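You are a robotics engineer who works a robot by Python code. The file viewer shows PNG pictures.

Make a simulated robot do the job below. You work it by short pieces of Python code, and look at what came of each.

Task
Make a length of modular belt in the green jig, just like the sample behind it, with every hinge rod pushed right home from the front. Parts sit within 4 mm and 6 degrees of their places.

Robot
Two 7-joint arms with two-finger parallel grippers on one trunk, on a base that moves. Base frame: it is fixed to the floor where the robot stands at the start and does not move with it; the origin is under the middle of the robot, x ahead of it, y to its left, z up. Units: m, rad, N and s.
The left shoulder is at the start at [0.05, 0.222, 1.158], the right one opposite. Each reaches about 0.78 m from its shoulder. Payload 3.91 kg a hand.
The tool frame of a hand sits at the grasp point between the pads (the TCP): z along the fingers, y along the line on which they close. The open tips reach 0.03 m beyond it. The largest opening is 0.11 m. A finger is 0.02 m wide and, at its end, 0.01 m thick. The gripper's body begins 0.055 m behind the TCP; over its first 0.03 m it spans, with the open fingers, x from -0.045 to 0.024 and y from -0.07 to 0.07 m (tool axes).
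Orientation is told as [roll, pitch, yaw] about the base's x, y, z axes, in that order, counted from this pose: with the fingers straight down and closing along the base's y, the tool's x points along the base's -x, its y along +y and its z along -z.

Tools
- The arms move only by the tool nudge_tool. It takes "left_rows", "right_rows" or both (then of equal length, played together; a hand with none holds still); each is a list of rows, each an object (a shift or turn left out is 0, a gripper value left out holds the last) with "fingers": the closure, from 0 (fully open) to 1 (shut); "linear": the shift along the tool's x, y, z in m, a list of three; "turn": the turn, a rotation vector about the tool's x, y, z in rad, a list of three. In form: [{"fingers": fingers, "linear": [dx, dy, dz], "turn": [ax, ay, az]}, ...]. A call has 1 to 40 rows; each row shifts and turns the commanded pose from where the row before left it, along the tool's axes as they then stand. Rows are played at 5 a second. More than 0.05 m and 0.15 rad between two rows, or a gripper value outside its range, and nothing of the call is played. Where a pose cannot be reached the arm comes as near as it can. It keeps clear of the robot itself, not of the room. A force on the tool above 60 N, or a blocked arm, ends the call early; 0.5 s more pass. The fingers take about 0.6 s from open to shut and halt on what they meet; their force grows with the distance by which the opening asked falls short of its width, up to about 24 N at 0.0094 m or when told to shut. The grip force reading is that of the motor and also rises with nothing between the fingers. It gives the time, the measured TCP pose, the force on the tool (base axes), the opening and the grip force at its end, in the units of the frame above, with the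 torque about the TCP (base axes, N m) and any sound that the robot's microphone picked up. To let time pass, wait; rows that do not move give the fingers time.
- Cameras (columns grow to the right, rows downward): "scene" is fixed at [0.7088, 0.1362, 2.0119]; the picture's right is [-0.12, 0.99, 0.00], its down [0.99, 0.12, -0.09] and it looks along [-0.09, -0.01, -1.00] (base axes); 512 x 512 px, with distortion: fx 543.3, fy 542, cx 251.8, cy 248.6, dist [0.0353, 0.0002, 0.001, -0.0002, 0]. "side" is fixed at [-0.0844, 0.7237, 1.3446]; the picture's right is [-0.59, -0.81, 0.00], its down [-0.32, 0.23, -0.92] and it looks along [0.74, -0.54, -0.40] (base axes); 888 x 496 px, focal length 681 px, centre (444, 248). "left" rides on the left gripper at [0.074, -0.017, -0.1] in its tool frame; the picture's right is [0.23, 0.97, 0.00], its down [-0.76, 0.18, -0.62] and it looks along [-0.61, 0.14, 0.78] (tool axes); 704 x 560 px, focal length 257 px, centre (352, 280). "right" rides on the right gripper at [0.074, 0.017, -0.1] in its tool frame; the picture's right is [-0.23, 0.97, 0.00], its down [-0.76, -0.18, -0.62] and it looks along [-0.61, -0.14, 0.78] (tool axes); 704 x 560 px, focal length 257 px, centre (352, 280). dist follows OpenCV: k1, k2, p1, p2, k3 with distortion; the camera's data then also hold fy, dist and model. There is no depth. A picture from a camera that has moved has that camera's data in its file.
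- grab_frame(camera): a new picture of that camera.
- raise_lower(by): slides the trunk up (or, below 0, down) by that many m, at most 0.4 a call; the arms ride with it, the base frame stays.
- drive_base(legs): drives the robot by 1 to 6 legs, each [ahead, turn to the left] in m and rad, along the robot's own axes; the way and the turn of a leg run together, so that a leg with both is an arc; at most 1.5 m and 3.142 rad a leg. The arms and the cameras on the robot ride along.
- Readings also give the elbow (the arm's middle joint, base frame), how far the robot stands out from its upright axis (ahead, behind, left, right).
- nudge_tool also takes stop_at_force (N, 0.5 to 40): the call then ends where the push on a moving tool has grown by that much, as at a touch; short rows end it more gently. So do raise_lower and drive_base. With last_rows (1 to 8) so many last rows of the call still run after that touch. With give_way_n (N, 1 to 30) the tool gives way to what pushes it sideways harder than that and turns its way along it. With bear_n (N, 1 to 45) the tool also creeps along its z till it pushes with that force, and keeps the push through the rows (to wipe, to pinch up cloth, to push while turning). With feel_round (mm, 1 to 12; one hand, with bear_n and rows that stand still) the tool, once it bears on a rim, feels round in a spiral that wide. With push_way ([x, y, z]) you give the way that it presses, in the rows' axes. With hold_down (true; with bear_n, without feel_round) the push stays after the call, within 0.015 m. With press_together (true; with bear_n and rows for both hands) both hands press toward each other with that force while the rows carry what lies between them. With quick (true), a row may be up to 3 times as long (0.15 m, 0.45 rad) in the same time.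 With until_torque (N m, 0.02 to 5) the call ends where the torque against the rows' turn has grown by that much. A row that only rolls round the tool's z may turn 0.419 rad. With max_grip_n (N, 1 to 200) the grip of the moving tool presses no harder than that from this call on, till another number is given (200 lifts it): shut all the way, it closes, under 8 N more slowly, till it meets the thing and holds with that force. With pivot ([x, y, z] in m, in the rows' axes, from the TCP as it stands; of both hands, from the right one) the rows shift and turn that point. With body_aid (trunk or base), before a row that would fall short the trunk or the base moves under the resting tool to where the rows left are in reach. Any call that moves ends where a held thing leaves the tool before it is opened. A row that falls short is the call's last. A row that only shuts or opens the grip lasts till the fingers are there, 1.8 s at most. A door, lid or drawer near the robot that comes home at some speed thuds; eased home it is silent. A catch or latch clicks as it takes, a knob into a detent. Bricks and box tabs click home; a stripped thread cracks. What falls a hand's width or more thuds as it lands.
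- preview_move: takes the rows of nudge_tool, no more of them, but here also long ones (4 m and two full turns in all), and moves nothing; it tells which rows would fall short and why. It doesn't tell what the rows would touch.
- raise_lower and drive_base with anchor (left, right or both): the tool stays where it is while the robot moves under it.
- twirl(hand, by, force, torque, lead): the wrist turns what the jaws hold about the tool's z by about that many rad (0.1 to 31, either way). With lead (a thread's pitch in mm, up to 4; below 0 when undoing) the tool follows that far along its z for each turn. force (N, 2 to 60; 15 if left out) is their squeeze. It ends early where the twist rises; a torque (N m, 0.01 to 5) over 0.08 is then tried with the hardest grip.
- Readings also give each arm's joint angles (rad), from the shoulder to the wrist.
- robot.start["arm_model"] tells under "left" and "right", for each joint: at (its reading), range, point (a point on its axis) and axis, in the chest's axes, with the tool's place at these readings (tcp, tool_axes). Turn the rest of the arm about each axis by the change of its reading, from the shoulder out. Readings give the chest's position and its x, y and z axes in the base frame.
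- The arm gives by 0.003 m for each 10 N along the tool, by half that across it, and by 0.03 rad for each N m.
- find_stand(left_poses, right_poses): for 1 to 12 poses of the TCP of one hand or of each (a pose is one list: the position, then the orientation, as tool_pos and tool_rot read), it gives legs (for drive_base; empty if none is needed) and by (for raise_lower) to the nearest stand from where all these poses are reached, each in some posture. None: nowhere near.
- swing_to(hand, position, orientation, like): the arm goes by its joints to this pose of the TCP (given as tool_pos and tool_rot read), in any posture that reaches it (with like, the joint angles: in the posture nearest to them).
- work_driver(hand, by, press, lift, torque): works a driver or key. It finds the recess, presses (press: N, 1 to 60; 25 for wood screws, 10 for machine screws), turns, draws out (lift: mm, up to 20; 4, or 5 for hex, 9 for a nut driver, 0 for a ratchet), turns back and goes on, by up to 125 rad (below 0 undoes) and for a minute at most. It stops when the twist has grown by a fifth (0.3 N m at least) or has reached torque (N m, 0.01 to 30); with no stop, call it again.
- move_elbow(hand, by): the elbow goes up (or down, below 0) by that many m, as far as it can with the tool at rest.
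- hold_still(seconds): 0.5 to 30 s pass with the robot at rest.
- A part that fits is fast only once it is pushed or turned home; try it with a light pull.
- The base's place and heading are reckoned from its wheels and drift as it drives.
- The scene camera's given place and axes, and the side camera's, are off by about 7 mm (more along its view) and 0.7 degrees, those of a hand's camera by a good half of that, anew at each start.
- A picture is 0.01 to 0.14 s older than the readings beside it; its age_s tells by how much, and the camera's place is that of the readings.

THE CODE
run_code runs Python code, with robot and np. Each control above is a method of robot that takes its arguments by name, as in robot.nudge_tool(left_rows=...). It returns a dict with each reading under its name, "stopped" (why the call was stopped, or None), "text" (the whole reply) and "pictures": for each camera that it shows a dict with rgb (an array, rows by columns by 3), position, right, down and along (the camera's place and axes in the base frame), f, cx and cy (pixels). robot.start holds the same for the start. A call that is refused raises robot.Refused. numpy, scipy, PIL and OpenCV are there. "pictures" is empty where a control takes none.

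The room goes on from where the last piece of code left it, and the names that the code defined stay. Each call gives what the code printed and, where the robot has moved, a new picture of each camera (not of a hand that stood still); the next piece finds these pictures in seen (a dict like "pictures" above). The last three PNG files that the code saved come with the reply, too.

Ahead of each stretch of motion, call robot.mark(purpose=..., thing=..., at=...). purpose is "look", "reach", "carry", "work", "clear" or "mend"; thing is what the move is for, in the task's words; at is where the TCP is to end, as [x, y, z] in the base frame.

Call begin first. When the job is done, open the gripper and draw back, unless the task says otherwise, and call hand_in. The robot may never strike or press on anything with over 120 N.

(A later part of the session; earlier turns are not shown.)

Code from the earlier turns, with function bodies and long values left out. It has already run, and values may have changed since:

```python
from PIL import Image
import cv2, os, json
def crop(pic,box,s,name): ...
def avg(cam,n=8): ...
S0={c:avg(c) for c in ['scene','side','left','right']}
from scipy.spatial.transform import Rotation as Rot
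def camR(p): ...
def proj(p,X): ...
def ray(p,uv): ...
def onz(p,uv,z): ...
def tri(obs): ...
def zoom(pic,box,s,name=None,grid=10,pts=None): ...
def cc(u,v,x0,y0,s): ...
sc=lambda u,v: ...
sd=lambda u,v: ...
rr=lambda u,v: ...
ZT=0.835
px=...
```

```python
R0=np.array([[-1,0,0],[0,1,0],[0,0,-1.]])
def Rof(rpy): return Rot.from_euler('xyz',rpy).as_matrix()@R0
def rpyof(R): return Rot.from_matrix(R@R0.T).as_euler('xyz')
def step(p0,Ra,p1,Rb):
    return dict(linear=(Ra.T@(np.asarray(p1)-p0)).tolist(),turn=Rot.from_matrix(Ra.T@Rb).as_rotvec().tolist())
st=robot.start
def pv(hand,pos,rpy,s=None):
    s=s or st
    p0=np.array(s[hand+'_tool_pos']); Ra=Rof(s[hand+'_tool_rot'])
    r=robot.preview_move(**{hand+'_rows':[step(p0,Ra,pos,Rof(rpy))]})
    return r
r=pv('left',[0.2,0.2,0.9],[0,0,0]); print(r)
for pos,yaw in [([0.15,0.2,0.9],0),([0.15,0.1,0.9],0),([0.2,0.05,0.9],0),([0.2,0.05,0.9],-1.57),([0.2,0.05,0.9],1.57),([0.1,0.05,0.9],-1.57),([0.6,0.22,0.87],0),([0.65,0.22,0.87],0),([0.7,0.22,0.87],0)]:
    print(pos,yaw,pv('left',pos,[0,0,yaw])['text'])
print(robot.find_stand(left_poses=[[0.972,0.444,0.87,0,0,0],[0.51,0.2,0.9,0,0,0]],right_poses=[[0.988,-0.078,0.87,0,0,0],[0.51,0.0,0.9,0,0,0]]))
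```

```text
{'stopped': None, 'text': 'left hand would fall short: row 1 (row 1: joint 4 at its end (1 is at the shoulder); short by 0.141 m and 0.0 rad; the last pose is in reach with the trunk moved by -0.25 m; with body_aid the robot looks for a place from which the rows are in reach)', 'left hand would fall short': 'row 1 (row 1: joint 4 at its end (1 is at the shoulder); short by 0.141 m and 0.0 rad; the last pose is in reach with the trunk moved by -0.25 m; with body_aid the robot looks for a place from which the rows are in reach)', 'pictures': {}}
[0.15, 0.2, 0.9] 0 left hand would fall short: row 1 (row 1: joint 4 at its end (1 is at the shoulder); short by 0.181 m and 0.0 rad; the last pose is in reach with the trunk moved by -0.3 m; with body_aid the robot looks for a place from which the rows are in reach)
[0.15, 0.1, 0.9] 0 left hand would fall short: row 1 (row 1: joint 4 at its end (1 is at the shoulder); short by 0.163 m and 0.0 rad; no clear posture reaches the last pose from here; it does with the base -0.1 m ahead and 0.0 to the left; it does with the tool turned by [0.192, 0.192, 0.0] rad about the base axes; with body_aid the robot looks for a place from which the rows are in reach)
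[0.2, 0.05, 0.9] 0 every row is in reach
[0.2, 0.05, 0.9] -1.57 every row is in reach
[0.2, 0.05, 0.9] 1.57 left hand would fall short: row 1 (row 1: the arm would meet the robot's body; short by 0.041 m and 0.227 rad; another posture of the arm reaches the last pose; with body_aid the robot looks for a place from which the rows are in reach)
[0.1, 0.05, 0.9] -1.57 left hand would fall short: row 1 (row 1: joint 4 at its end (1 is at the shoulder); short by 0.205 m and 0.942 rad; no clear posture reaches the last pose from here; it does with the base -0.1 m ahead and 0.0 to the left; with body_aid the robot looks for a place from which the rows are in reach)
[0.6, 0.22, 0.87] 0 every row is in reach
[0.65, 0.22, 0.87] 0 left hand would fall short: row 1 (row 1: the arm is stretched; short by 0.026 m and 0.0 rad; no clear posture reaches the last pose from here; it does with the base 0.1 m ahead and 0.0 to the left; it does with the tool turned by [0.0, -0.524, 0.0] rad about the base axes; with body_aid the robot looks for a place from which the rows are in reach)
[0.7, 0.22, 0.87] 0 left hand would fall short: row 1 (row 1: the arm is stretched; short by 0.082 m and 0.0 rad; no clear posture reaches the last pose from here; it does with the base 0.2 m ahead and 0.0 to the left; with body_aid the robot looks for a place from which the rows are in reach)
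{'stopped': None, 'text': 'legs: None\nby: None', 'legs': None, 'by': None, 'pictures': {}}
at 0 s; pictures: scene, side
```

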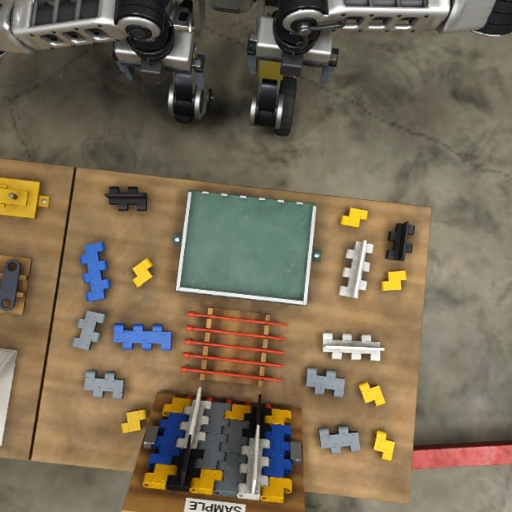

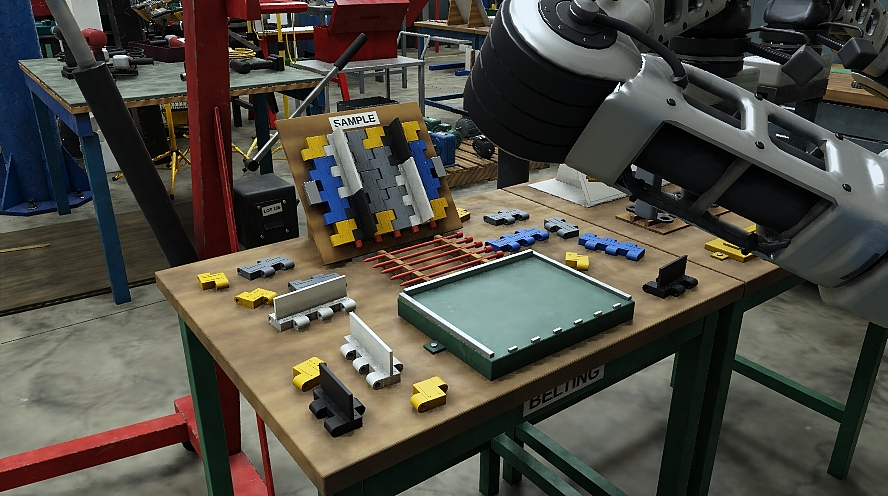

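```python
def fs(**k):
    r=robot.find_stand(**k); return r['legs'],r['by']
print('yF',fs(right_poses=[[0.988,-0.078,0.87,0,0,0]]))
print('yD',fs(left_poses=[[0.972,0.444,0.87,0,0,0]]))
print('gB',fs(left_poses=[[0.974,0.351,0.87,0,0,0]]))
print('gD',fs(right_poses=[[0.921,-0.149,0.87,0,0,0]]))
print('both',fs(right_poses=[[0.988,-0.078,0.87,0,0,0]],left_poses=[[0.972,0.444,0.87,0,0,0]]))
print('both2',fs(right_poses=[[0.921,-0.149,0.87,0,0,0]],left_poses=[[0.871,0.409,0.87,0,0,0]]))
print('yF+jig',fs(right_poses=[[0.988,-0.078,0.87,0,0,0],[0.67,0.01,0.9,0,0,0]]))
print('rod',fs(right_poses=[[0.868,0.06,0.88,0,0,1.57],[0.38,0.11,0.9,0,0,0]]))
for y in [0.0,0.1,0.2]:
  for x in [0.1,0.13,0.16,0.19]:
    print(x,y,fs(left_poses=[[x,y,0.9,0,0,-1.57]]),fs(left_poses=[[x,y,0.9,0,0,0]]))
```

```text
yF ([[0.225, 0.0], [0.0, 1.047]], -0.1)
yD ([[0.0, 0.885], [1.066, 0.0], [0.0, -1.932]], 0.0)
gB ([[0.0, 0.785], [0.3182, 0.0], [0.0, -1.833]], -0.1)
gD ([[0.225, 0.0], [0.0, 1.047]], -0.1)
both (None, None)
both2 (None, None)
yF+jig ([[0.225, 0.0], [0.0, 1.047]], -0.1)
rod ([[0.225, 0.0], [0.0, 1.047]], -0.2)
0.1 0.0 ([[-0.075, 0.0]], 0.0) ([[-0.075, 0.0]], 0.0)
0.13 0.0 ([[-0.075, 0.0]], 0.0) ([[-0.075, 0.0]], 0.0)
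0.16 0.0 ([[-0.075, 0.0]], 0.0) ([[-0.075, 0.0]], 0.0)
0.19 0.0 ([], 0.0) ([], 0.0)
0.1 0.1 ([[0.0, -0.785], [-0.1061, 0.0], [0.0, 0.785]], 0.0) ([[0.0, -0.785], [-0.1061, 0.0], [0.0, 0.785]], 0.0)
0.13 0.1 ([[0.0, -0.785], [-0.1061, 0.0], [0.0, 0.785]], 0.0) ([[0.0, -0.785], [-0.1061, 0.0], [0.0, 0.785]], 0.0)
0.16 0.1 ([[-0.075, 0.0]], 0.0) ([[-0.075, 0.0]], 0.0)
0.19 0.1 ([[-0.075, 0.0]], 0.0) ([[-0.075, 0.0]], 0.0)
0.1 0.2 ([[0.0, -1.107], [-0.1677, 0.0], [0.0, 1.107]], 0.0) ([[0.0, -1.107], [-0.1677, 0.0], [0.0, 1.107]], 0.0)
0.13 0.2 ([[0.0, -1.107], [-0.1677, 0.0], [0.0, 1.107]], 0.0) ([], -0.3)
0.16 0.2 ([[0.0, -0.785], [-0.1061, 0.0], [0.0, 0.785]], 0.0) ([[0.0, -0.785], [-0.1061, 0.0], [0.0, 0.785]], 0.0)
0.19 0.2 ([[-0.075, 0.0]], 0.0) ([[-0.075, 0.0]], 0.0)
at 0 s; pictures: scene, side
```

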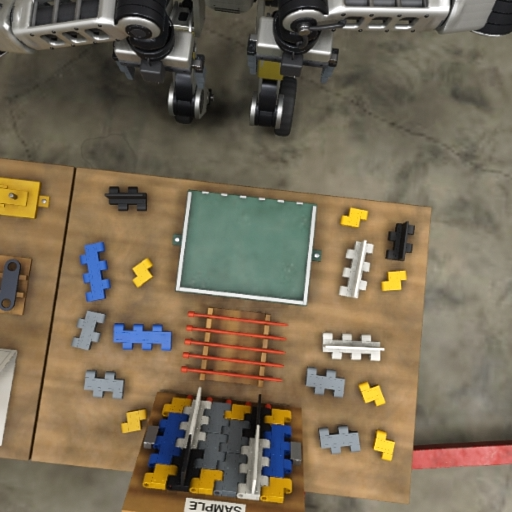

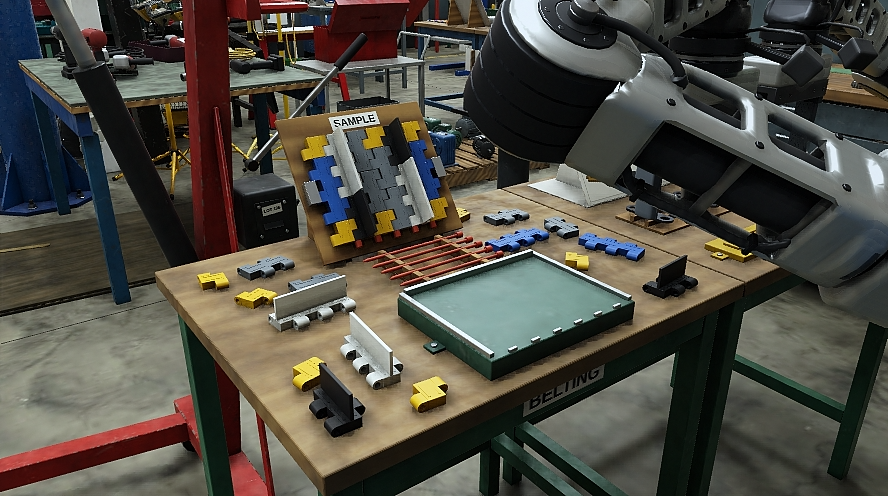

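```python
AM=robot.start['arm_model']
def fk(hand,q,full=False):
    m=AM[hand]; R=np.eye(3); t=np.zeros(3); pts=[];axs=[]
    for i in range(7):
        a=np.array(m['axis'][i]); a=a/np.linalg.norm(a); p=np.array(m['point'][i])
        pts.append(R@p+t); axs.append(R@a)
        Ri=Rot.from_rotvec(a*(q[i]-m['at'][i])).as_matrix()
        t=R@(p-Ri@p)+t; R=R@Ri
    P=R@np.array(m['tcp'])+t; Rt=R@np.array(m['tool_axes']).T
    return (P,Rt,np.array(pts),np.array(axs)) if full else (P,Rt)
for h in ['left']:
  for j4 in [0.035,0.3,0.6,1,1.5,2,2.3,2.513]:
    q=np.array(AM[h]['at']); q[3]=j4
    P,Rt,pts,_=fk(h,q,True); print(j4,np.linalg.norm(pts[5]-pts[1]))
def ik(hand,P,Rt,q0,it=60,marg=0.03):
    rg=np.array(AM[hand]['range']); lo,hi=rg[:,0]+marg,rg[:,1]-marg; q=np.clip(np.array(q0,float),lo,hi)
    for k in range(it):
        p,R,pts,ax=fk(hand,q,True)
        e=np.r_[P-p,0.3*Rot.from_matrix(Rt@R.T).as_rotvec()]
        if np.linalg.norm(e)<3e-4: return q,True
        J=np.r_[np.cross(ax,p-pts).T,0.3*ax.T]
        free=np.ones(7,bool)
        for _ in range(3):
            Jf=J*free; dq=Jf.T@np.linalg.solve(Jf@Jf.T+1e-4*np.eye(6),e)
            bad=((q<=lo+1e-6)&(dq<0))|((q>=hi-1e-6)&(dq>0))
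            if not bad.any(): break
            free&=~bad
        dq*=min(1,0.3/max(abs(dq).max(),1e-9)); q=np.clip(q+dq,lo,hi)
    return q,False
import time; t=time.time()
# reach map of right arm, chest frame, tool z = 0.87 in base
for dz in [0,-0.1]:
    print('trunk',dz)
    for x in np.arange(0.0,0.65,0.05):
        s=''
        for y in np.arange(-0.8,0.3,0.05):
            P=np.array([x,y,0.87-1.1575-dz]); 
            if np.hypot(x-0.05,y+0.222)>0.6: s+=' '; continue
            q,ok=ik('right',P,Rof([0,0,0]),AM['right']['at'],30); s+='#' if ok else '.'
        print('%.2f'%x,s)
print(time.time()-t)
```

```text
0.035 0.5862363610655087
0.3 0.5850271385579633
0.6 0.5712930944143537
1 0.5331243908351091
1.5 0.4557977077543579
2 0.3501540315843434
2.3 0.27585684576176417
2.513 0.2192615977785705
trunk 0
0.00 ...#####........#.....
0.05 .#######........###...
0.10 ...#####........###...
0.15 .......#........####..
0.20 .......##......#####..
0.25  ......####..#######..
0.30  ......#############..
0.35   .....#############..
0.40   .....#############..
0.45    ....#############. 
0.50     ....###########.  
0.55      ....#########.   
0.60        ...######.     
trunk -0.1
0.00 .....#................
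0.05 ......................
0.10 ................##....
0.15 ................###...
0.20 .......##......#####..
0.25  ......###....######..
0.30  ......#############..
0.35   .....#############..
0.40   .....#############..
0.45    ....#############. 
0.50     ....###########.  
0.55      ...##########.   
0.60        ...######.     
11.007481098175049
at 0 s; pictures: none, as the robot has not moved
```

```python
for x in [0.75,0.8,0.84,0.88,0.92,0.95]:
    print(x,fs(left_poses=[[x,0.222,1.0,0,0,0]],right_poses=[[x,-0.222,1.0,0,0,0]]),fs(left_poses=[[x,0.30,0.87,0,0,0]],right_poses=[[x,-0.14,0.87,0,0,0]]))
# self-clearance in front of the body, hand level pointing back/down
for z in [0.87,0.8,0.7]:
  for x in [0.12,0.15,0.18]:
    t=pv('right',[x,0.03,z],[0,0,1.57])['text']; print(z,x,t[:200])
```

```text
0.75 ([[0.0, 0.244], [0.3092, 0.0], [0.0, -0.244]], 0.0) ([[0.0, 0.244], [0.3092, 0.0], [0.0, -0.244]], 0.0)
0.8 ([[0.0, 0.244], [0.3092, 0.0], [0.0, -0.244]], 0.0) ([[0.0, 0.244], [0.3092, 0.0], [0.0, -0.244]], 0.0)
0.84 ([[0.0, 0.244], [0.3092, 0.0], [0.0, -0.244]], 0.0) ([[0.0, 0.244], [0.3092, 0.0], [0.0, -0.244]], -0.1)
0.88 ([[0.0, 0.244], [0.3092, 0.0], [0.0, -0.244]], 0.0) ([[0.0, 0.244], [0.3092, 0.0], [0.0, -0.244]], -0.1)
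0.92 (None, None) (None, None)
0.95 (None, None) (None, None)
0.87 0.12 right hand would fall short: row 1 (row 1: the arm would meet the robot's body; short by 0.081 m and 0.349 rad; no clear posture reaches the last pose from here; it does with the base -0.1 m ahead and
0.87 0.15 right hand would fall short: row 1 (row 1: the arm would meet the robot's body; short by 0.038 m and 0.175 rad; no clear posture reaches the last pose from here; it does with the base -0.1 m ahead and
0.87 0.18 every row is in reach
0.8 0.12 right hand would fall short: row 1 (row 1: the arm would meet the robot's body; short by 0.093 m and 0.349 rad; no clear posture reaches the last pose from here; it does with the base -0.1 m ahead and
0.8 0.15 right hand would fall short: row 1 (row 1: the arm would meet the robot's body; short by 0.043 m and 0.175 rad; no clear posture reaches the last pose from here; it does with the base -0.1 m ahead and
0.8 0.18 every row is in reach
0.7 0.12 right hand would fall short: row 1 (row 1: the arm would meet the robot's body; short by 0.112 m and 0.349 rad; no clear posture reaches the last pose from here; it does with the base -0.1 m ahead and
0.7 0.15 right hand would fall short: row 1 (row 1: the arm would meet the robot's body; short by 0.061 m and 0.192 rad; no clear posture reaches the last pose from here; it does with the base -0.1 m ahead and
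0.7 0.18 right hand would fall short: row 1 (row 1: the arm would meet the robot's body; short by 0.059 m and 0.192 rad; the last pose is in reach with the trunk moved by -0.15 m; with body_aid the robot looks
at 0 s; pictures: scene, side
```

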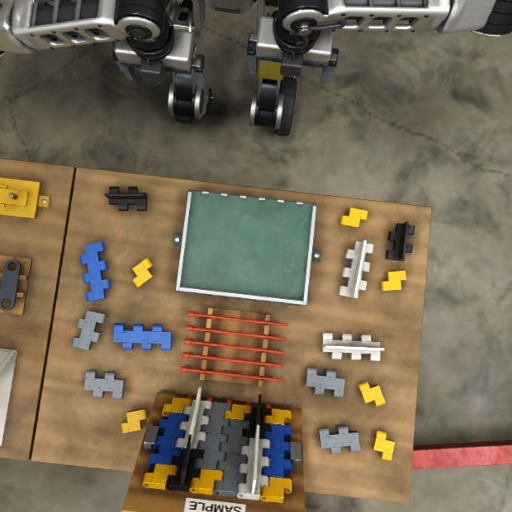

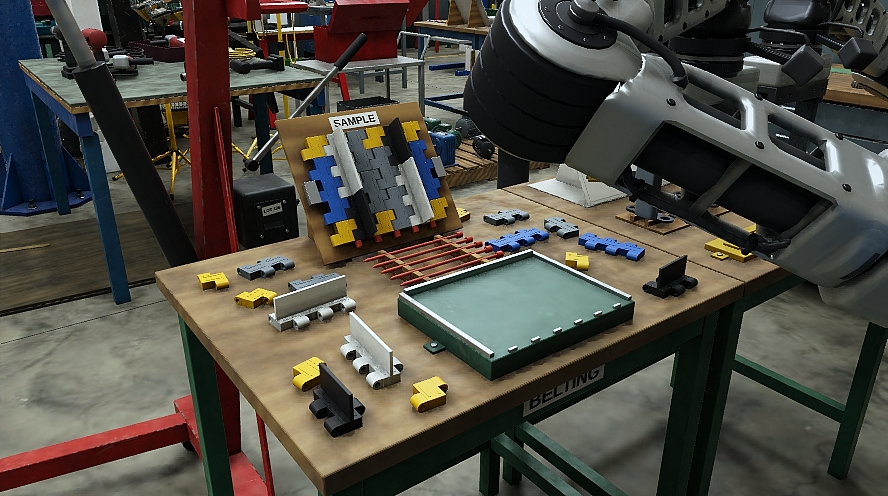

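```python
VIEWS=[]; LOG=[]; STAND=[0]
def keep(r,tag=''):
    global st
    if 'left_tool_pos' in r: st=r
    LOG.append((tag,{k:v for k,v in r.items() if k!='pictures'}))
    return r
def snap(cam,tag='',n=4):
    p=avg(cam,n); p['cam']=cam; p['tag']=tag; p['stand']=STAND[0]; p['st']={k:v for k,v in st.items() if k not in('pictures','text','arm_model')}
    VIEWS.append(p); p['i']=len(VIEWS)-1; return p
for c in ['scene','side','left','right']:
    p=S0[c]; p['cam']=c; p['tag']='start'; p['stand']=0; p['st']={k:v for k,v in st.items() if k not in('pictures','text','arm_model')}; VIEWS.append(p); p['i']=len(VIEWS)-1
robot.mark(purpose='reach',thing='belt modules on the table',at=[0.54,0.17,1.14])
r=keep(robot.drive_base(legs=[[0.12,0.44],[0.11,0.0]])); STAND[0]=1
print(r['text'])
for c in ['scene','side','left','right']: snap(c,'drive1')
```

```text
time_s: 2.7
left_tool_pos: [0.4288, 0.343, 1.1452]
left_tool_rot: [0.0, 0.001, 0.435]
left_wrist_force: [-0.8, 1.0, -0.2]
left_ft_torque: [-0.01, 0.04, -0.01]
left_opening: 0.1099
left_grasp_force: 0.1
left_joint angles: [2.145, 0.833, -1.531, 2.14, 2.154, -1.742, 1.367]
left_elbow: [0.245, 0.5578, 1.2766]
right_tool_pos: [0.5464, 0.1692, 1.1384]
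right_tool_rot: [0.0, 0.001, 0.435]
right_wrist_force: [0.2, 1.1, 0.5]
right_ft_torque: [0.01, 0.0, 0.02]
right_opening: 0.1099
right_grasp_force: 0.0
right_joint angles: [1.73, 0.375, -1.148, 1.888, -1.258, 1.97, -1.532]
right_elbow: [0.6465, -0.072, 1.2123]
trunk travel left (down, up): [-0.4, 0.082]
robot x, y, heading: [0.2215, 0.0747, 0.438]
stands out: [0.397, 0.293, 0.489, 0.378]
chest position: [0.2182, 0.0732, 1.1573]
chest axes: [[0.9068, 0.4215, -0.0005], [-0.4215, 0.9068, 0.0], [0.0005, 0.0002, 1.0]]
at 3 s; pictures: scene, right, left, side
```

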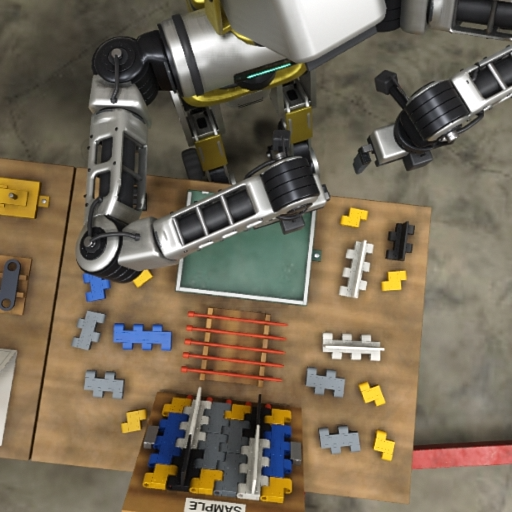

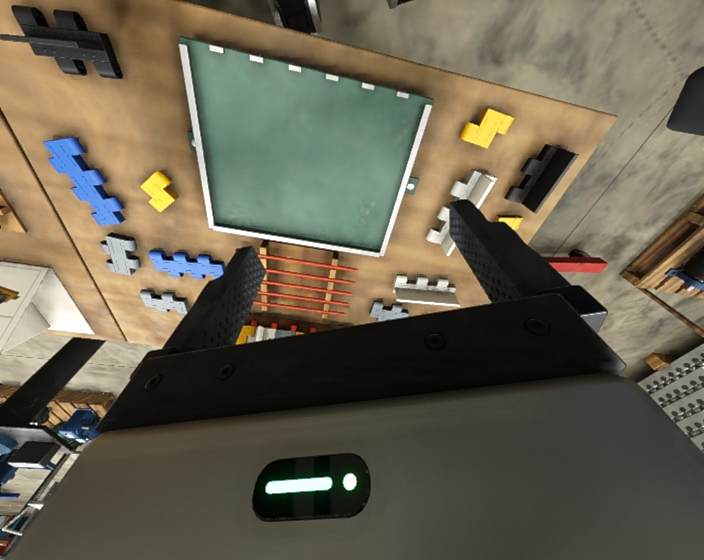

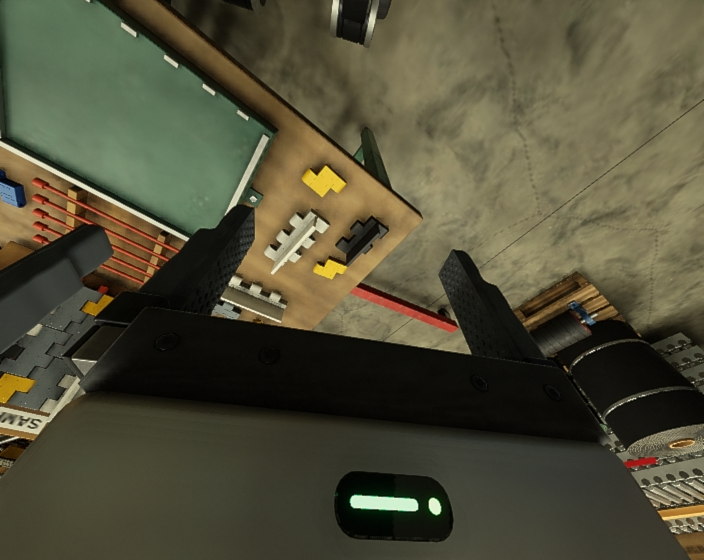

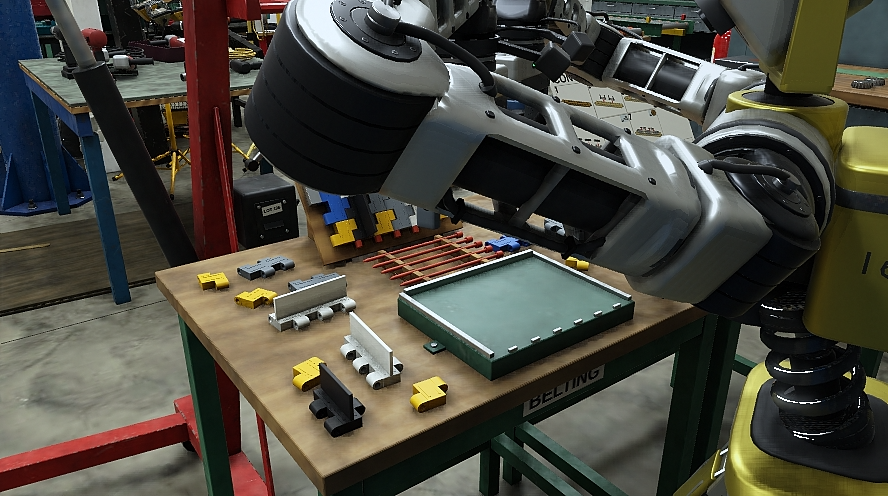

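```python
V=VIEWS
zoom(V[4],(140,0,360,220),5,'a.png',grid=20)
zoom(V[5],(600,200,888,496),4,'b.png',grid=20)
c=np.array([0.2182,0.0732]); th=0.435; Rz=np.array([[np.cos(th),-np.sin(th)],[np.sin(th),np.cos(th)]])
for z in [0.7,0.8,0.9]:
    X=onz(V[4],[(190,103),(245,92),(305,70)],z); print(z,X[:,:2].round(3).tolist(),((X[:,:2]-c)@Rz).round(3).tolist())
print(proj(V[5],[[0.2182,0.0732,z] for z in [0.6,0.7,0.8,0.9,1.0]]))
```

```text
0.7 [[0.244, -0.076], [0.199, 0.056], [0.125, 0.198]] [[-0.039, -0.146], [-0.024, -0.008], [-0.032, 0.152]]
0.8 [[0.28, -0.06], [0.238, 0.062], [0.17, 0.193]] [[-0.0, -0.146], [0.014, -0.018], [0.006, 0.129]]
0.9 [[0.315, -0.044], [0.277, 0.068], [0.214, 0.188]] [[0.039, -0.147], [0.051, -0.029], [0.045, 0.106]]
[[717.9926 589.7562]
 [731.0433 530.6485]
 [745.3992 465.6291]
 [761.2666 393.7646]
 [778.8972 313.9139]]
at 3 s; pictures: a.png, b.png
```

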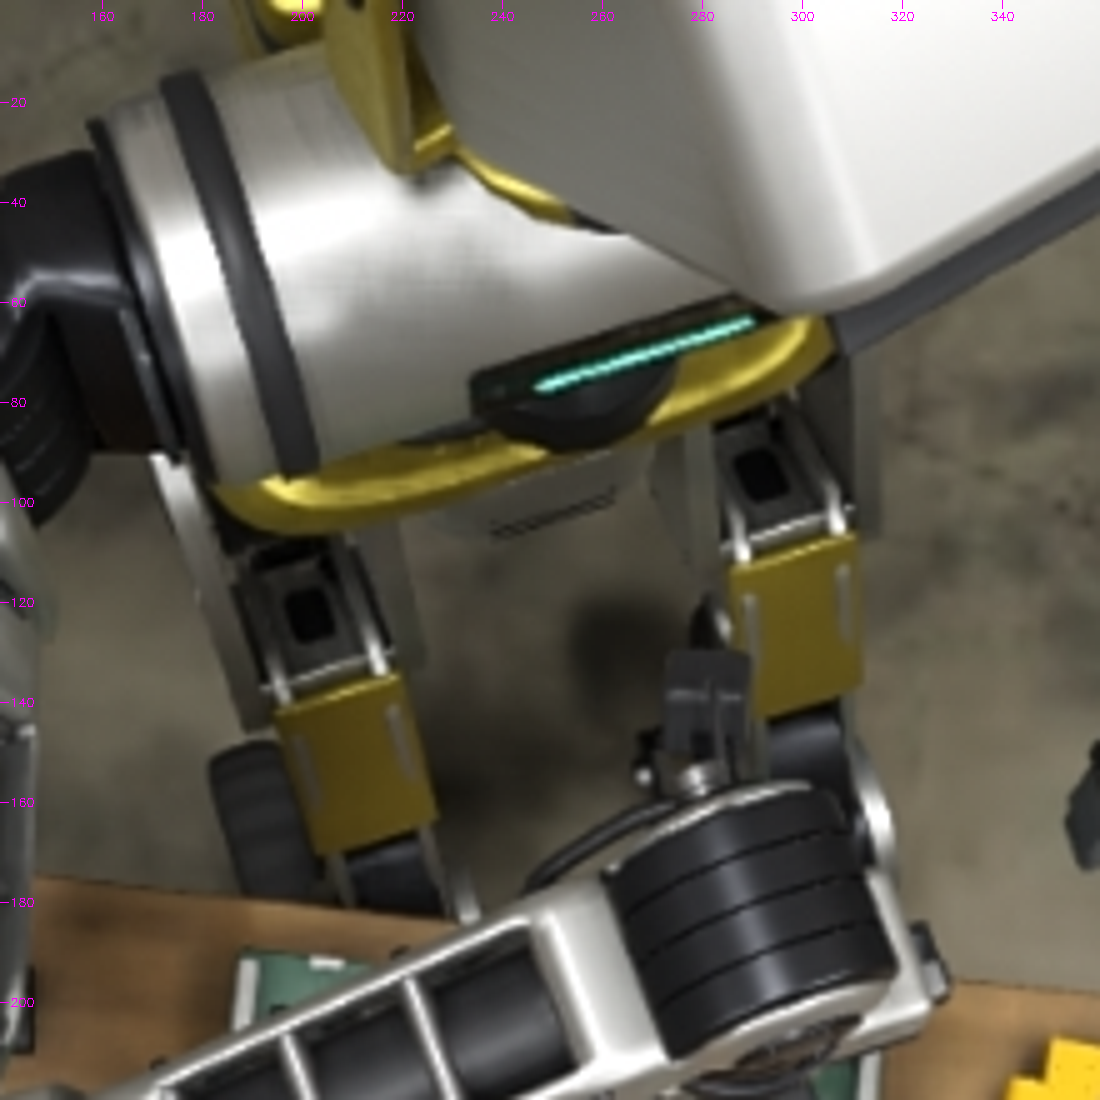

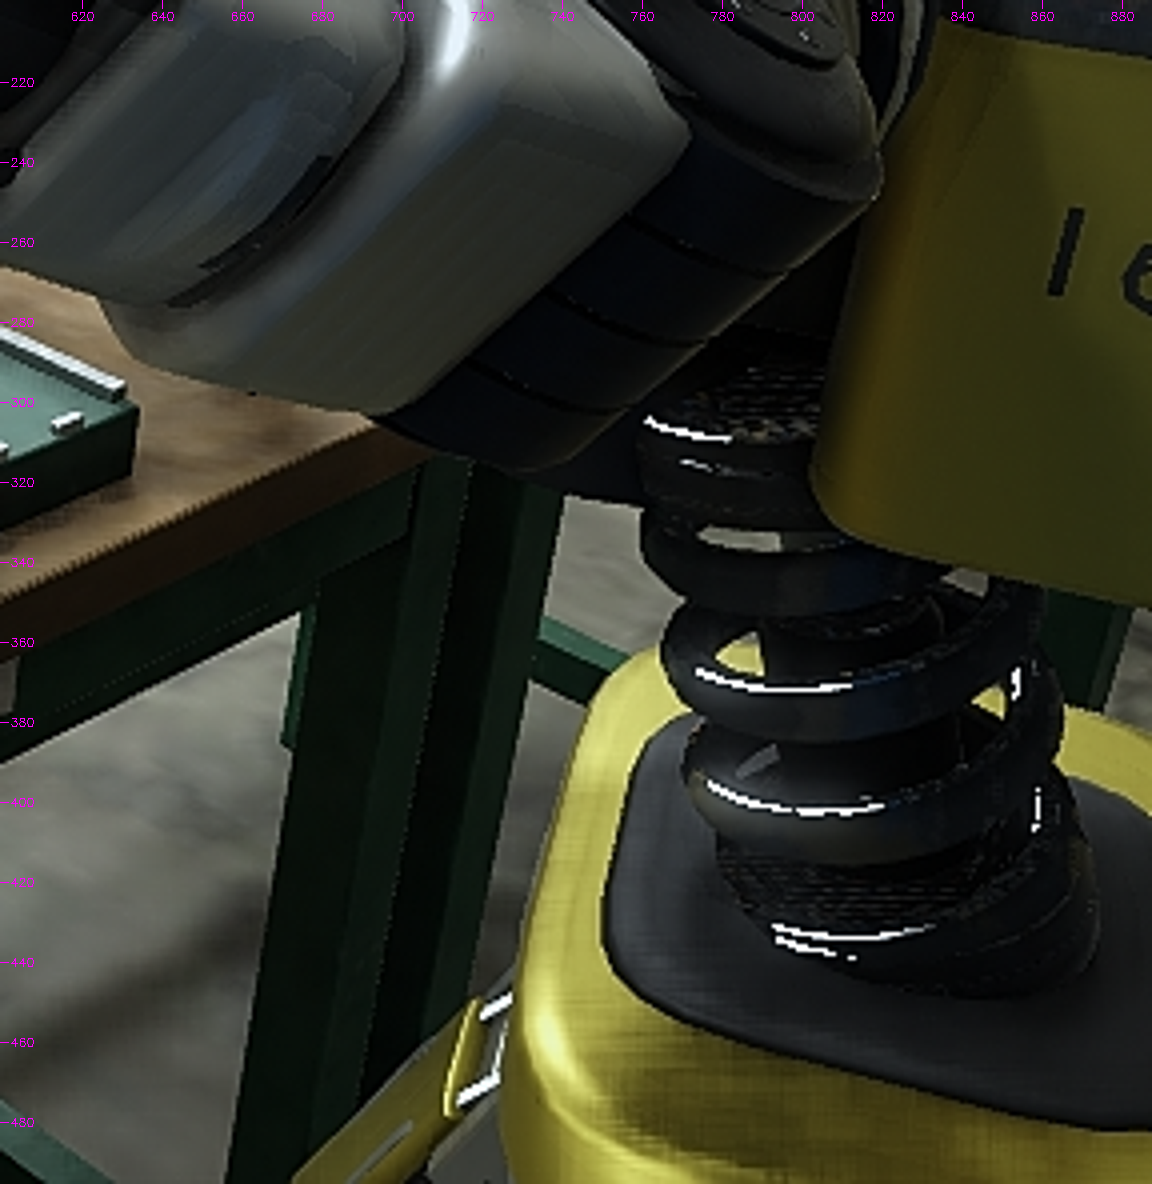

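```python
zoom(V[7],(170,20,450,280),4.5,'a.png',grid=20)
zoom(V[7],(0,0,230,320),4,'b.png',grid=20)
zoom(V[6],(220,120,420,330),5.5,'c.png',grid=20)
print([(v['i'],v['cam']) for v in V])
```

```text
[(0, 'scene'), (1, 'side'), (2, 'left'), (3, 'right'), (4, 'scene'), (5, 'side'), (6, 'left'), (7, 'right')]
at 3 s; pictures: a.png, b.png, c.png
```

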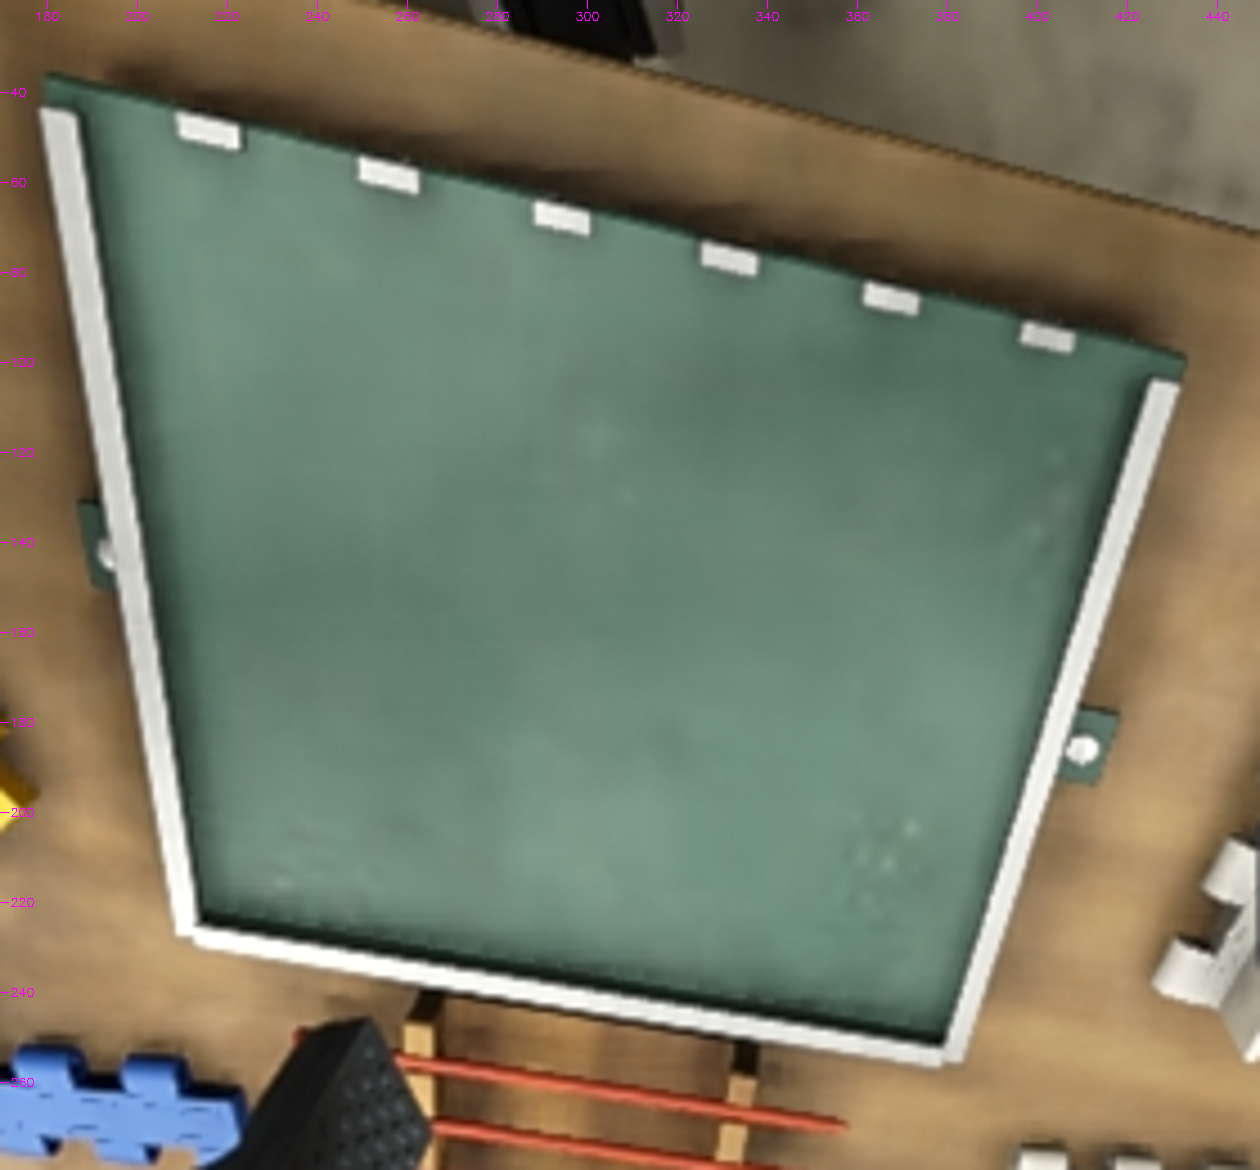

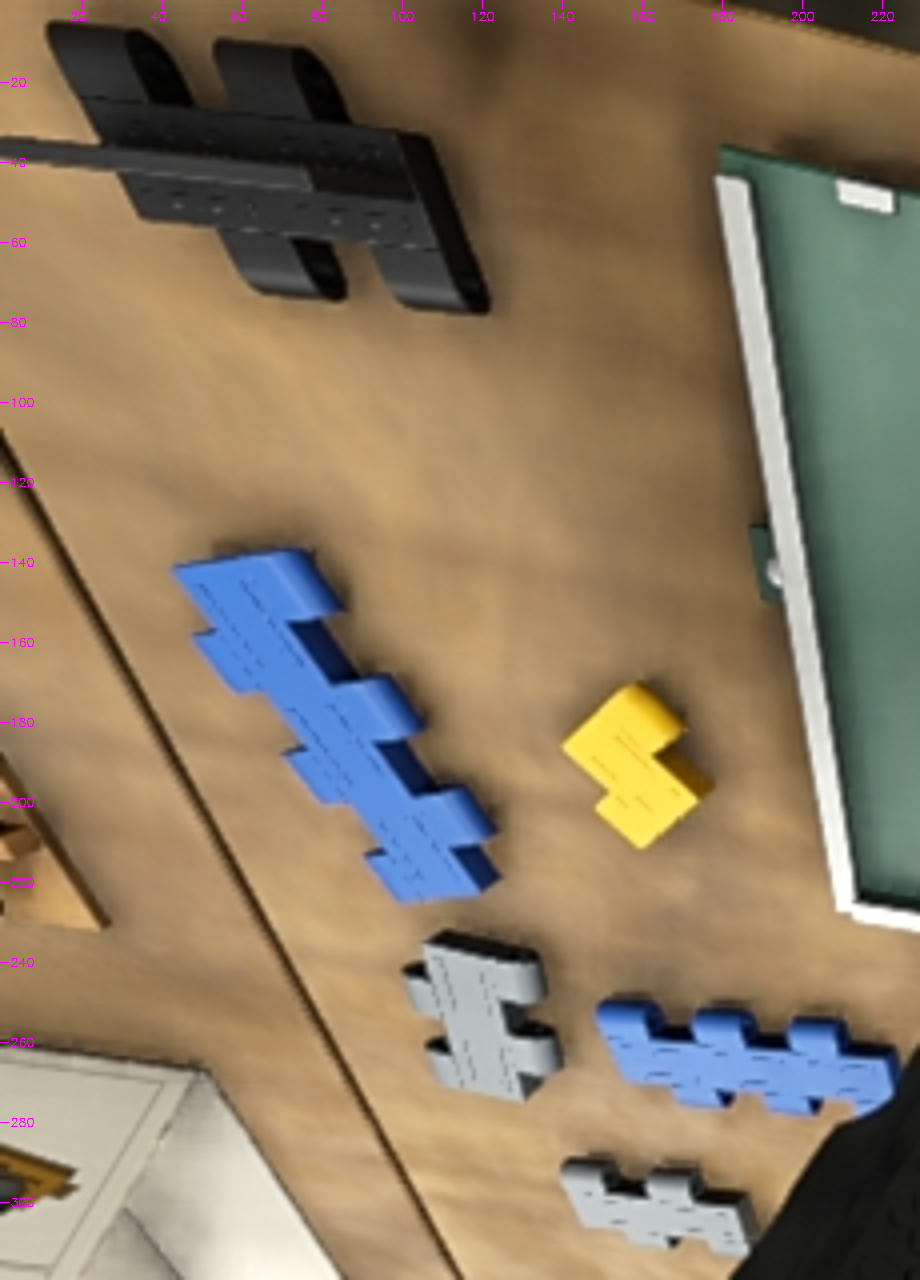

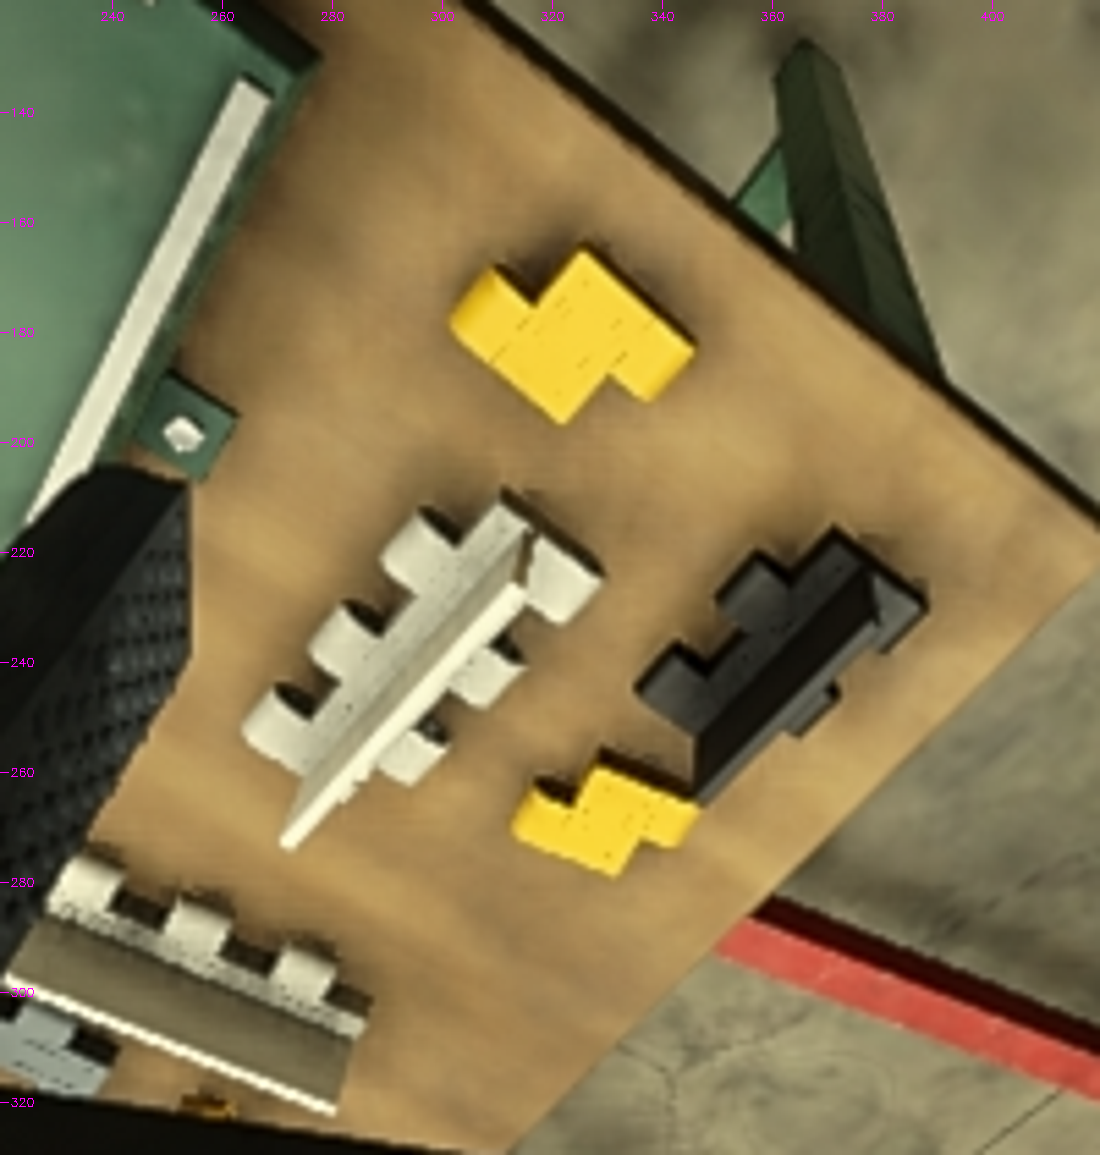

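```python
lib=r'''
import numpy as np, cv2
from scipy.spatial.transform import Rotation as Rot
from scipy.optimize import least_squares
JX,JY=0.59,0.11
PAR={}; SIG={}; PRI={}
def addp(n,v,s,pri=None):
    PAR[n]=np.atleast_1d(np.array(v,float)); SIG[n]=np.ones_like(PAR[n])*s; PRI[n]=PAR[n].copy() if pri is None else np.atleast_1d(np.array(pri,float))
MOUNT={}
def mount(h,P=None):
    P=P or PAR; Rm,tm=MOUNT[h]; c=P['cam_'+h]
    return Rm@Rot.from_rotvec(c[3:]).as_matrix(), tm+c[:3]
def standT(s,P=None):
    P=P or PAR; c=P['stand%d'%s]; R=Rot.from_rotvec(c[3:]).as_matrix(); o=np.array([JX,JY,0.87])
    return R, o-R@o+c[:3]
def toolraw(v):
    Rm,tm=MOUNT[v['cam']]; Rt=v['R']@Rm.T; return Rt, v['position']-Rt@tm
def toolW(v,P=None):
    P=P or PAR; Rt,pt=toolraw(v); Rs,ts=standT(v['stand'],P); c=P['view%d'%v['i']]
    return Rot.from_rotvec(c[3:]).as_matrix()@Rs@Rt, Rs@pt+ts+c[:3]
def camW(v,P=None):
    P=P or PAR
    if v['cam'] in('scene','side'):
        c=P['cam_'+v['cam']]; return v['R']@Rot.from_rotvec(c[3:]).as_matrix(), v['position']+c[:3]
    Rt,pt=toolW(v,P); Rm,tm=mount(v['cam'],P); return Rt@Rm, pt+Rt@tm
def pj(v,R,t,X):
    q=(X-t)@R; z=np.maximum(q[:,2],1e-3); x=q[:,0]/z; y=q[:,1]/z
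    if 'dist' in v:
        k1,k2,p1,p2,k3=v['dist']; r2=x*x+y*y; d=1+k1*r2+k2*r2**2
        x,y=x*d+2*p1*x*y+p2*(r2+2*x*x), y*d+p1*(r2+2*y*y)+2*p2*x*y
    return np.stack([v['f']*x+v['cx']-0.5,v.get('fy',v['f'])*y+v['cy']-0.5],1)
def solve(free,fun,it=5,huber=0.5,cov=False):
    idx=[(n,k) for n in free for k in range(len(PAR[n])) if SIG[n][k]>0]
    sg=np.array([SIG[n][k] for n,k in idx]); pr=np.array([PRI[n][k] for n,k in idx])
    for _ in range(it):
        r0=fun(None); J=np.zeros((len(r0),len(idx)))
        for j,(n,k) in enumerate(idx):
            PAR[n][k]+=1e-5; J[:,j]=(fun(n,r0)-r0)/1e-5; PAR[n][k]-=1e-5
        x=np.array([PAR[n][k] for n,k in idx]); dx=np.zeros(len(x))
        for _2 in range(6):
            r=r0+J@dx; w=1/(1+(r/huber)**2)/0.6**2 if _2 or _ else 1/(1+(r/huber/4)**2)/0.6**2
            Hh=(J.T*w)@J+np.diag(1/sg**2); dx=-np.linalg.solve(Hh,(J.T*w)@r0+(x-pr)/sg**2)
        for j,(n,k) in enumerate(idx): PAR[n][k]+=dx[j]
    r=fun(None); sd=np.sqrt(np.diag(np.linalg.inv(Hh))); SD={}
    for j,(n,k) in enumerate(idx): SD.setdefault(n,np.zeros(len(PAR[n])))[k]=sd[j]
    return r,SD
'''
open('lib1.py','w').write(lib); exec(lib)
for v in V: v['R']=camR(v)
# nominal mounts from the pictures' own data
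for h,i,sy in [('left',2,-1),('right',3,1)]:
    for k in (i,i+4):
        v=V[k]; Rt=Rof(v['st'][h+'_tool_rot']); print(h,(Rt.T@v['R']).T.round(4).tolist(),Rt.T@(v['position']-v['st'][h+'_tool_pos']))
```

```text
left [[0.2286, 0.9735, 0.0002], [-0.7606, 0.1787, -0.6242], [-0.6077, 0.1425, 0.7813]] [ 0.0737 -0.017  -0.1003]
left [[0.2281, 0.9736, -0.0005], [-0.7626, 0.1784, -0.6218], [-0.6054, 0.1423, 0.7831]] [ 0.0739 -0.0171 -0.0998]
right [[-0.2269, 0.9739, 0.0012], [-0.7606, -0.1765, -0.6247], [-0.6082, -0.1427, 0.7808]] [ 0.0721  0.0179 -0.0991]
right [[-0.2262, 0.9741, -0.0014], [-0.7614, -0.1777, -0.6234], [-0.6075, -0.1399, 0.7819]] [ 0.0743  0.0169 -0.1003]
at 3 s; pictures: none, as the robot has not moved
```

```python
def mk(sy):
    al=np.array([-0.6072,-sy*0.1418,0.7818]); al/=np.linalg.norm(al); rt=np.array([-sy*0.2274,0.9738,0]); rt-=al*(rt@al); rt/=np.linalg.norm(rt)
    return np.array([rt,np.cross(al,rt),al]).T,np.array([0.074,sy*0.017,-0.1])
MOUNT['left']=mk(-1); MOUNT['right']=mk(1)
def fkbase(h,s):
    P,Rt=fk(h,s[h+'_joint angles']); C=np.array(s['chest axes']).T; return C@P+s['chest position'],C@Rt
for k in (2,6,3,7):
    v=V[k]; h=v['cam']; s=v['st']; Rt,pt=toolraw(v); P,Rf=fkbase(h,s)
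    print(h,k,'read',s[h+'_tool_pos'],s[h+'_tool_rot'],'\n   cam',pt,rpyof(Rt),'\n   fk',P,rpyof(Rf),s[h+'_joint angles'])
for i in range(3):
    r=robot.grab_frame(camera='right'); print(r['text'],r['pictures']['right']['position'],r['pictures']['right']['along'])
print(robot.start['pictures']['right']['position'],V[3]['position'],seen['right']['position'],seen['right']['along'])
```

```text
left 2 read [0.3034, 0.1568, 1.1451] [0.0, 0.001, -0.001] 
   cam [0.3038 0.1569 1.1455] [-0.0001  0.0002  0.0002] 
   fk [0.3045 0.1568 1.1446] [0.0007 0.0008 0.0009] [2.145, 0.833, -1.531, 2.14, 2.154, -1.742, 1.367]
left 6 read [0.4288, 0.343, 1.1452] [0.0, 0.001, 0.435] 
   cam [0.4287 0.3429 1.1449] [-0.      0.0032  0.4358] 
   fk [0.4275 0.343  1.1442] [0.0007 0.0013 0.4361] [2.145, 0.833, -1.531, 2.14, 2.154, -1.742, 1.367]
right 3 read [0.3363, -0.0519, 1.1394] [0.0, 0.001, -0.002] 
   cam [ 0.3383 -0.0512  1.1386] [-0.0015 -0.0002 -0.0015] 
   fk [ 0.3384 -0.0503  1.1387] [ 0.0006  0.0004 -0.0001] [1.731, 0.375, -1.148, 1.888, -1.257, 1.97, -1.532]
right 7 read [0.5464, 0.1692, 1.1384] [0.0, 0.001, 0.435] 
   cam [0.5461 0.1693 1.1387] [0.0014 0.0008 0.4362] 
   fk [0.5458 0.1695 1.138 ] [0.0007 0.001  0.4347] [1.73, 0.375, -1.148, 1.888, -1.258, 1.97, -1.532]
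taken [0.472  0.1533 1.2388] [ 0.6092  0.1288 -0.7824]
taken [0.472  0.1533 1.2388] [ 0.6092  0.1288 -0.7824]
taken [0.472  0.1533 1.2388] [ 0.6092  0.1288 -0.7824]
[ 0.2643 -0.0339  1.2386] [ 0.2643 -0.0339  1.2386] [0.472  0.1533 1.2388] [ 0.6092  0.1288 -0.7824]
at 3 s; pictures: none, as the robot has not moved
```

```python
USEFK=[0.0]
def toolraw(v):
    if '_t' in v: return v['_t']
    h=v['cam']; s=v['st']; Rm,tm=MOUNT[h]; Rc=v['R']@Rm.T; pc=v['position']-Rc@tm
    Rr=Rof(s[h+'_tool_rot']); pr=np.array(s[h+'_tool_pos'])
    R=Rot.from_matrix([Rc,Rr]).mean([0.2,0.8]).as_matrix(); pc=v['position']-R@tm
    v['_t']=(R,(pc+pr)/2); return v['_t']
d2=np.pi/180
addp('cam_scene',np.zeros(6),[.007,.007,.012,.7*d2,.7*d2,.7*d2]); addp('cam_side',np.zeros(6),[.009,.009,.009,.7*d2,.7*d2,.7*d2])
for h in('left','right'): addp('cam_'+h,np.zeros(6),[.003]*3+[.4*d2]*3)
def addstand(s,init=None): addp('stand%d'%s,np.zeros(6) if init is None else init,[.03,.03,.0003,.0005,.0005,.03])
def addview(v):
    if v['cam'] in('left','right'): addp('view%d'%v['i'],np.zeros(6),[.0005]*3+[.001]*3)
addstand(0); addstand(1)
for v in V: addview(v)
# jig: floor z, table z, pitch, half inner width, half inner length, rail w, side rail h, back rail h, stop h, stop depth, stop half width, plate half w, plate front, plate back
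JN=['zf','zt','P','hw','hl','rw','hs','hb','hst','sd','sw','pw','pf','pb','bolt','zb']
addp('jig',[0.870,0.838,0.04,0.128,0.102,0.008,0.006,0.010,0.004,0.006,0.007,0.138,0.108,0.11,0.148,0.008],[.02,.02,.002,.005,.005,.002,.003,.003,.002,.002,.002,.005,.005,.005,.005,.003])
def JD(P=None): return dict(zip(JN,(P or PAR)['jig']))
def LM(n):
    j=JD()
    if n[0]=='s': return [JX-j['hl']-j['sd']/2,JY+(int(n[1])-2.5)*j['P'],j['zf']+j['hst']]
    sg=1 if n[1]=='L' else -1
    if n[0]=='b': return [JX,JY+sg*j['bolt'],j['zt']+j['zb']]
    if n[0]=='f': return [JX-j['hl'],JY+sg*(j['hw']+j['rw']/2),j['zf']+j['hs']]
    if n[0]=='c': return [JX+j['hl']+j['rw'],JY+sg*(j['hw']+j['rw']),j['zf']+j['hs']]
OB=[]
def ob(i,box,s,**k):
    for n,(u,v) in k.items(): OB.append((i,n,cc(u,v,box[0],box[1],s)))
ob(0,(165,180),8,s0=(323,100),s1=(473,118),s2=(624,135),s3=(775,152),s4=(926,169),s5=(1077,186),bR=(97,479),bL=(1214,605),fR=(198,96),fL=(1198,208),cR=(87,886),cL=(1133,999))
ob(1,(380,230),5,s5=(665,589),s4=(778,542),s3=(886,497),s2=(991,454),s1=(1090,413),s0=(1185,372),bL=(268,570),fL=(560,618),fR=(1250,332),cL=(97,320))
ob(3,(280,160),3.5,s0=(471,271),s1=(564,251),s3=(756,210),s4=(854,187),s5=(958,167),bR=(387,429),fR=(402,294),fL=(1045,156))
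ob(2,(200,220),5,s1=(355,154),s2=(477,176),s3=(597,197),s4=(713,218),s5=(827,238),fL=(913,265),bL=(881,416))
ob(7,(170,20),4.5,s0=(208,132),s1=(388,174),s2=(561,217),s3=(729,258),s4=(891,298),s5=(1048,337),fR=(57,110),fL=(1165,381),bL=(1082,748),cR=(176,937),cL=(962,1062))
ob(6,(220,120),5.5,bL=(183,433),fL=(254,88)); ob(6,(0,0),1,s2=(129,31),s3=(171,61),s4=(209,88),s5=(243,114))
def f0(n,r0=None):
    C={i:camW(V[i]) for i in (0,1,2,3,6,7)}
    return np.concatenate([pj(V[i],*C[i],np.array([LM(n)]))[0]-uv for i,n,uv in OB])
free=['cam_scene','cam_side','cam_left','cam_right','stand0','stand1','jig']+['view%d'%i for i in(2,3,6,7)]
r,SD=solve(free,f0,it=5,huber=1.0)
print(np.std(r),abs(r).max())
for n in free: print(n,PAR[n],SD[n])
```

```text
0.23873324675019328 1.1510214072640963
cam_scene [-0.0016 -0.0016  0.0059  0.0067  0.0002  0.0109] [0.0062 0.0061 0.0065 0.0054 0.0053 0.0027]
cam_side [ 0.0088  0.0053 -0.      0.0043  0.0035  0.0046] [0.0058 0.0054 0.0048 0.0049 0.0043 0.003 ]
cam_left [ 0.0007 -0.0003  0.0007 -0.     -0.0027  0.0027] [0.0024 0.0024 0.0022 0.0047 0.0051 0.0049]
cam_right [-0.0008  0.0002  0.     -0.      0.0051  0.0025] [0.0024 0.0024 0.0022 0.0046 0.004  0.0044]
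stand0 [ 0.0056 -0.0109 -0.      0.     -0.     -0.0134] [0.0037 0.003  0.0003 0.0005 0.0005 0.0059]
stand1 [ 0.0069 -0.0062  0.      0.      0.     -0.0155] [0.0029 0.0026 0.0003 0.0005 0.0005 0.0053]
jig [0.8772 0.846  0.0403 0.1292 0.1012 0.0077 0.0061 0.01   0.004  0.0062 0.007  0.138  0.108  0.11   0.1512 0.0082] [0.004  0.0048 0.0003 0.0011 0.0009 0.0008 0.0017 0.003  0.0017 0.0006 0.002  0.005  0.005  0.005  0.0012 0.003 ]
view2 [-0.0001 -0.0001 -0.     -0.0001  0.     -0.0001] [0.0005 0.0005 0.0005 0.001  0.001  0.001 ]
view3 [ 0.0001  0.0001 -0.      0.0002 -0.     -0.    ] [0.0005 0.0005 0.0005 0.001  0.001  0.001 ]
view6 [-0.      0.0001  0.      0.0001  0.     -0.    ] [0.0005 0.0005 0.0005 0.001  0.001  0.001 ]
view7 [ 0.     -0.0001  0.     -0.0001 -0.      0.    ] [0.0005 0.0005 0.0005 0.001  0.001  0.001 ]
at 3 s; pictures: none, as the robot has not moved
```

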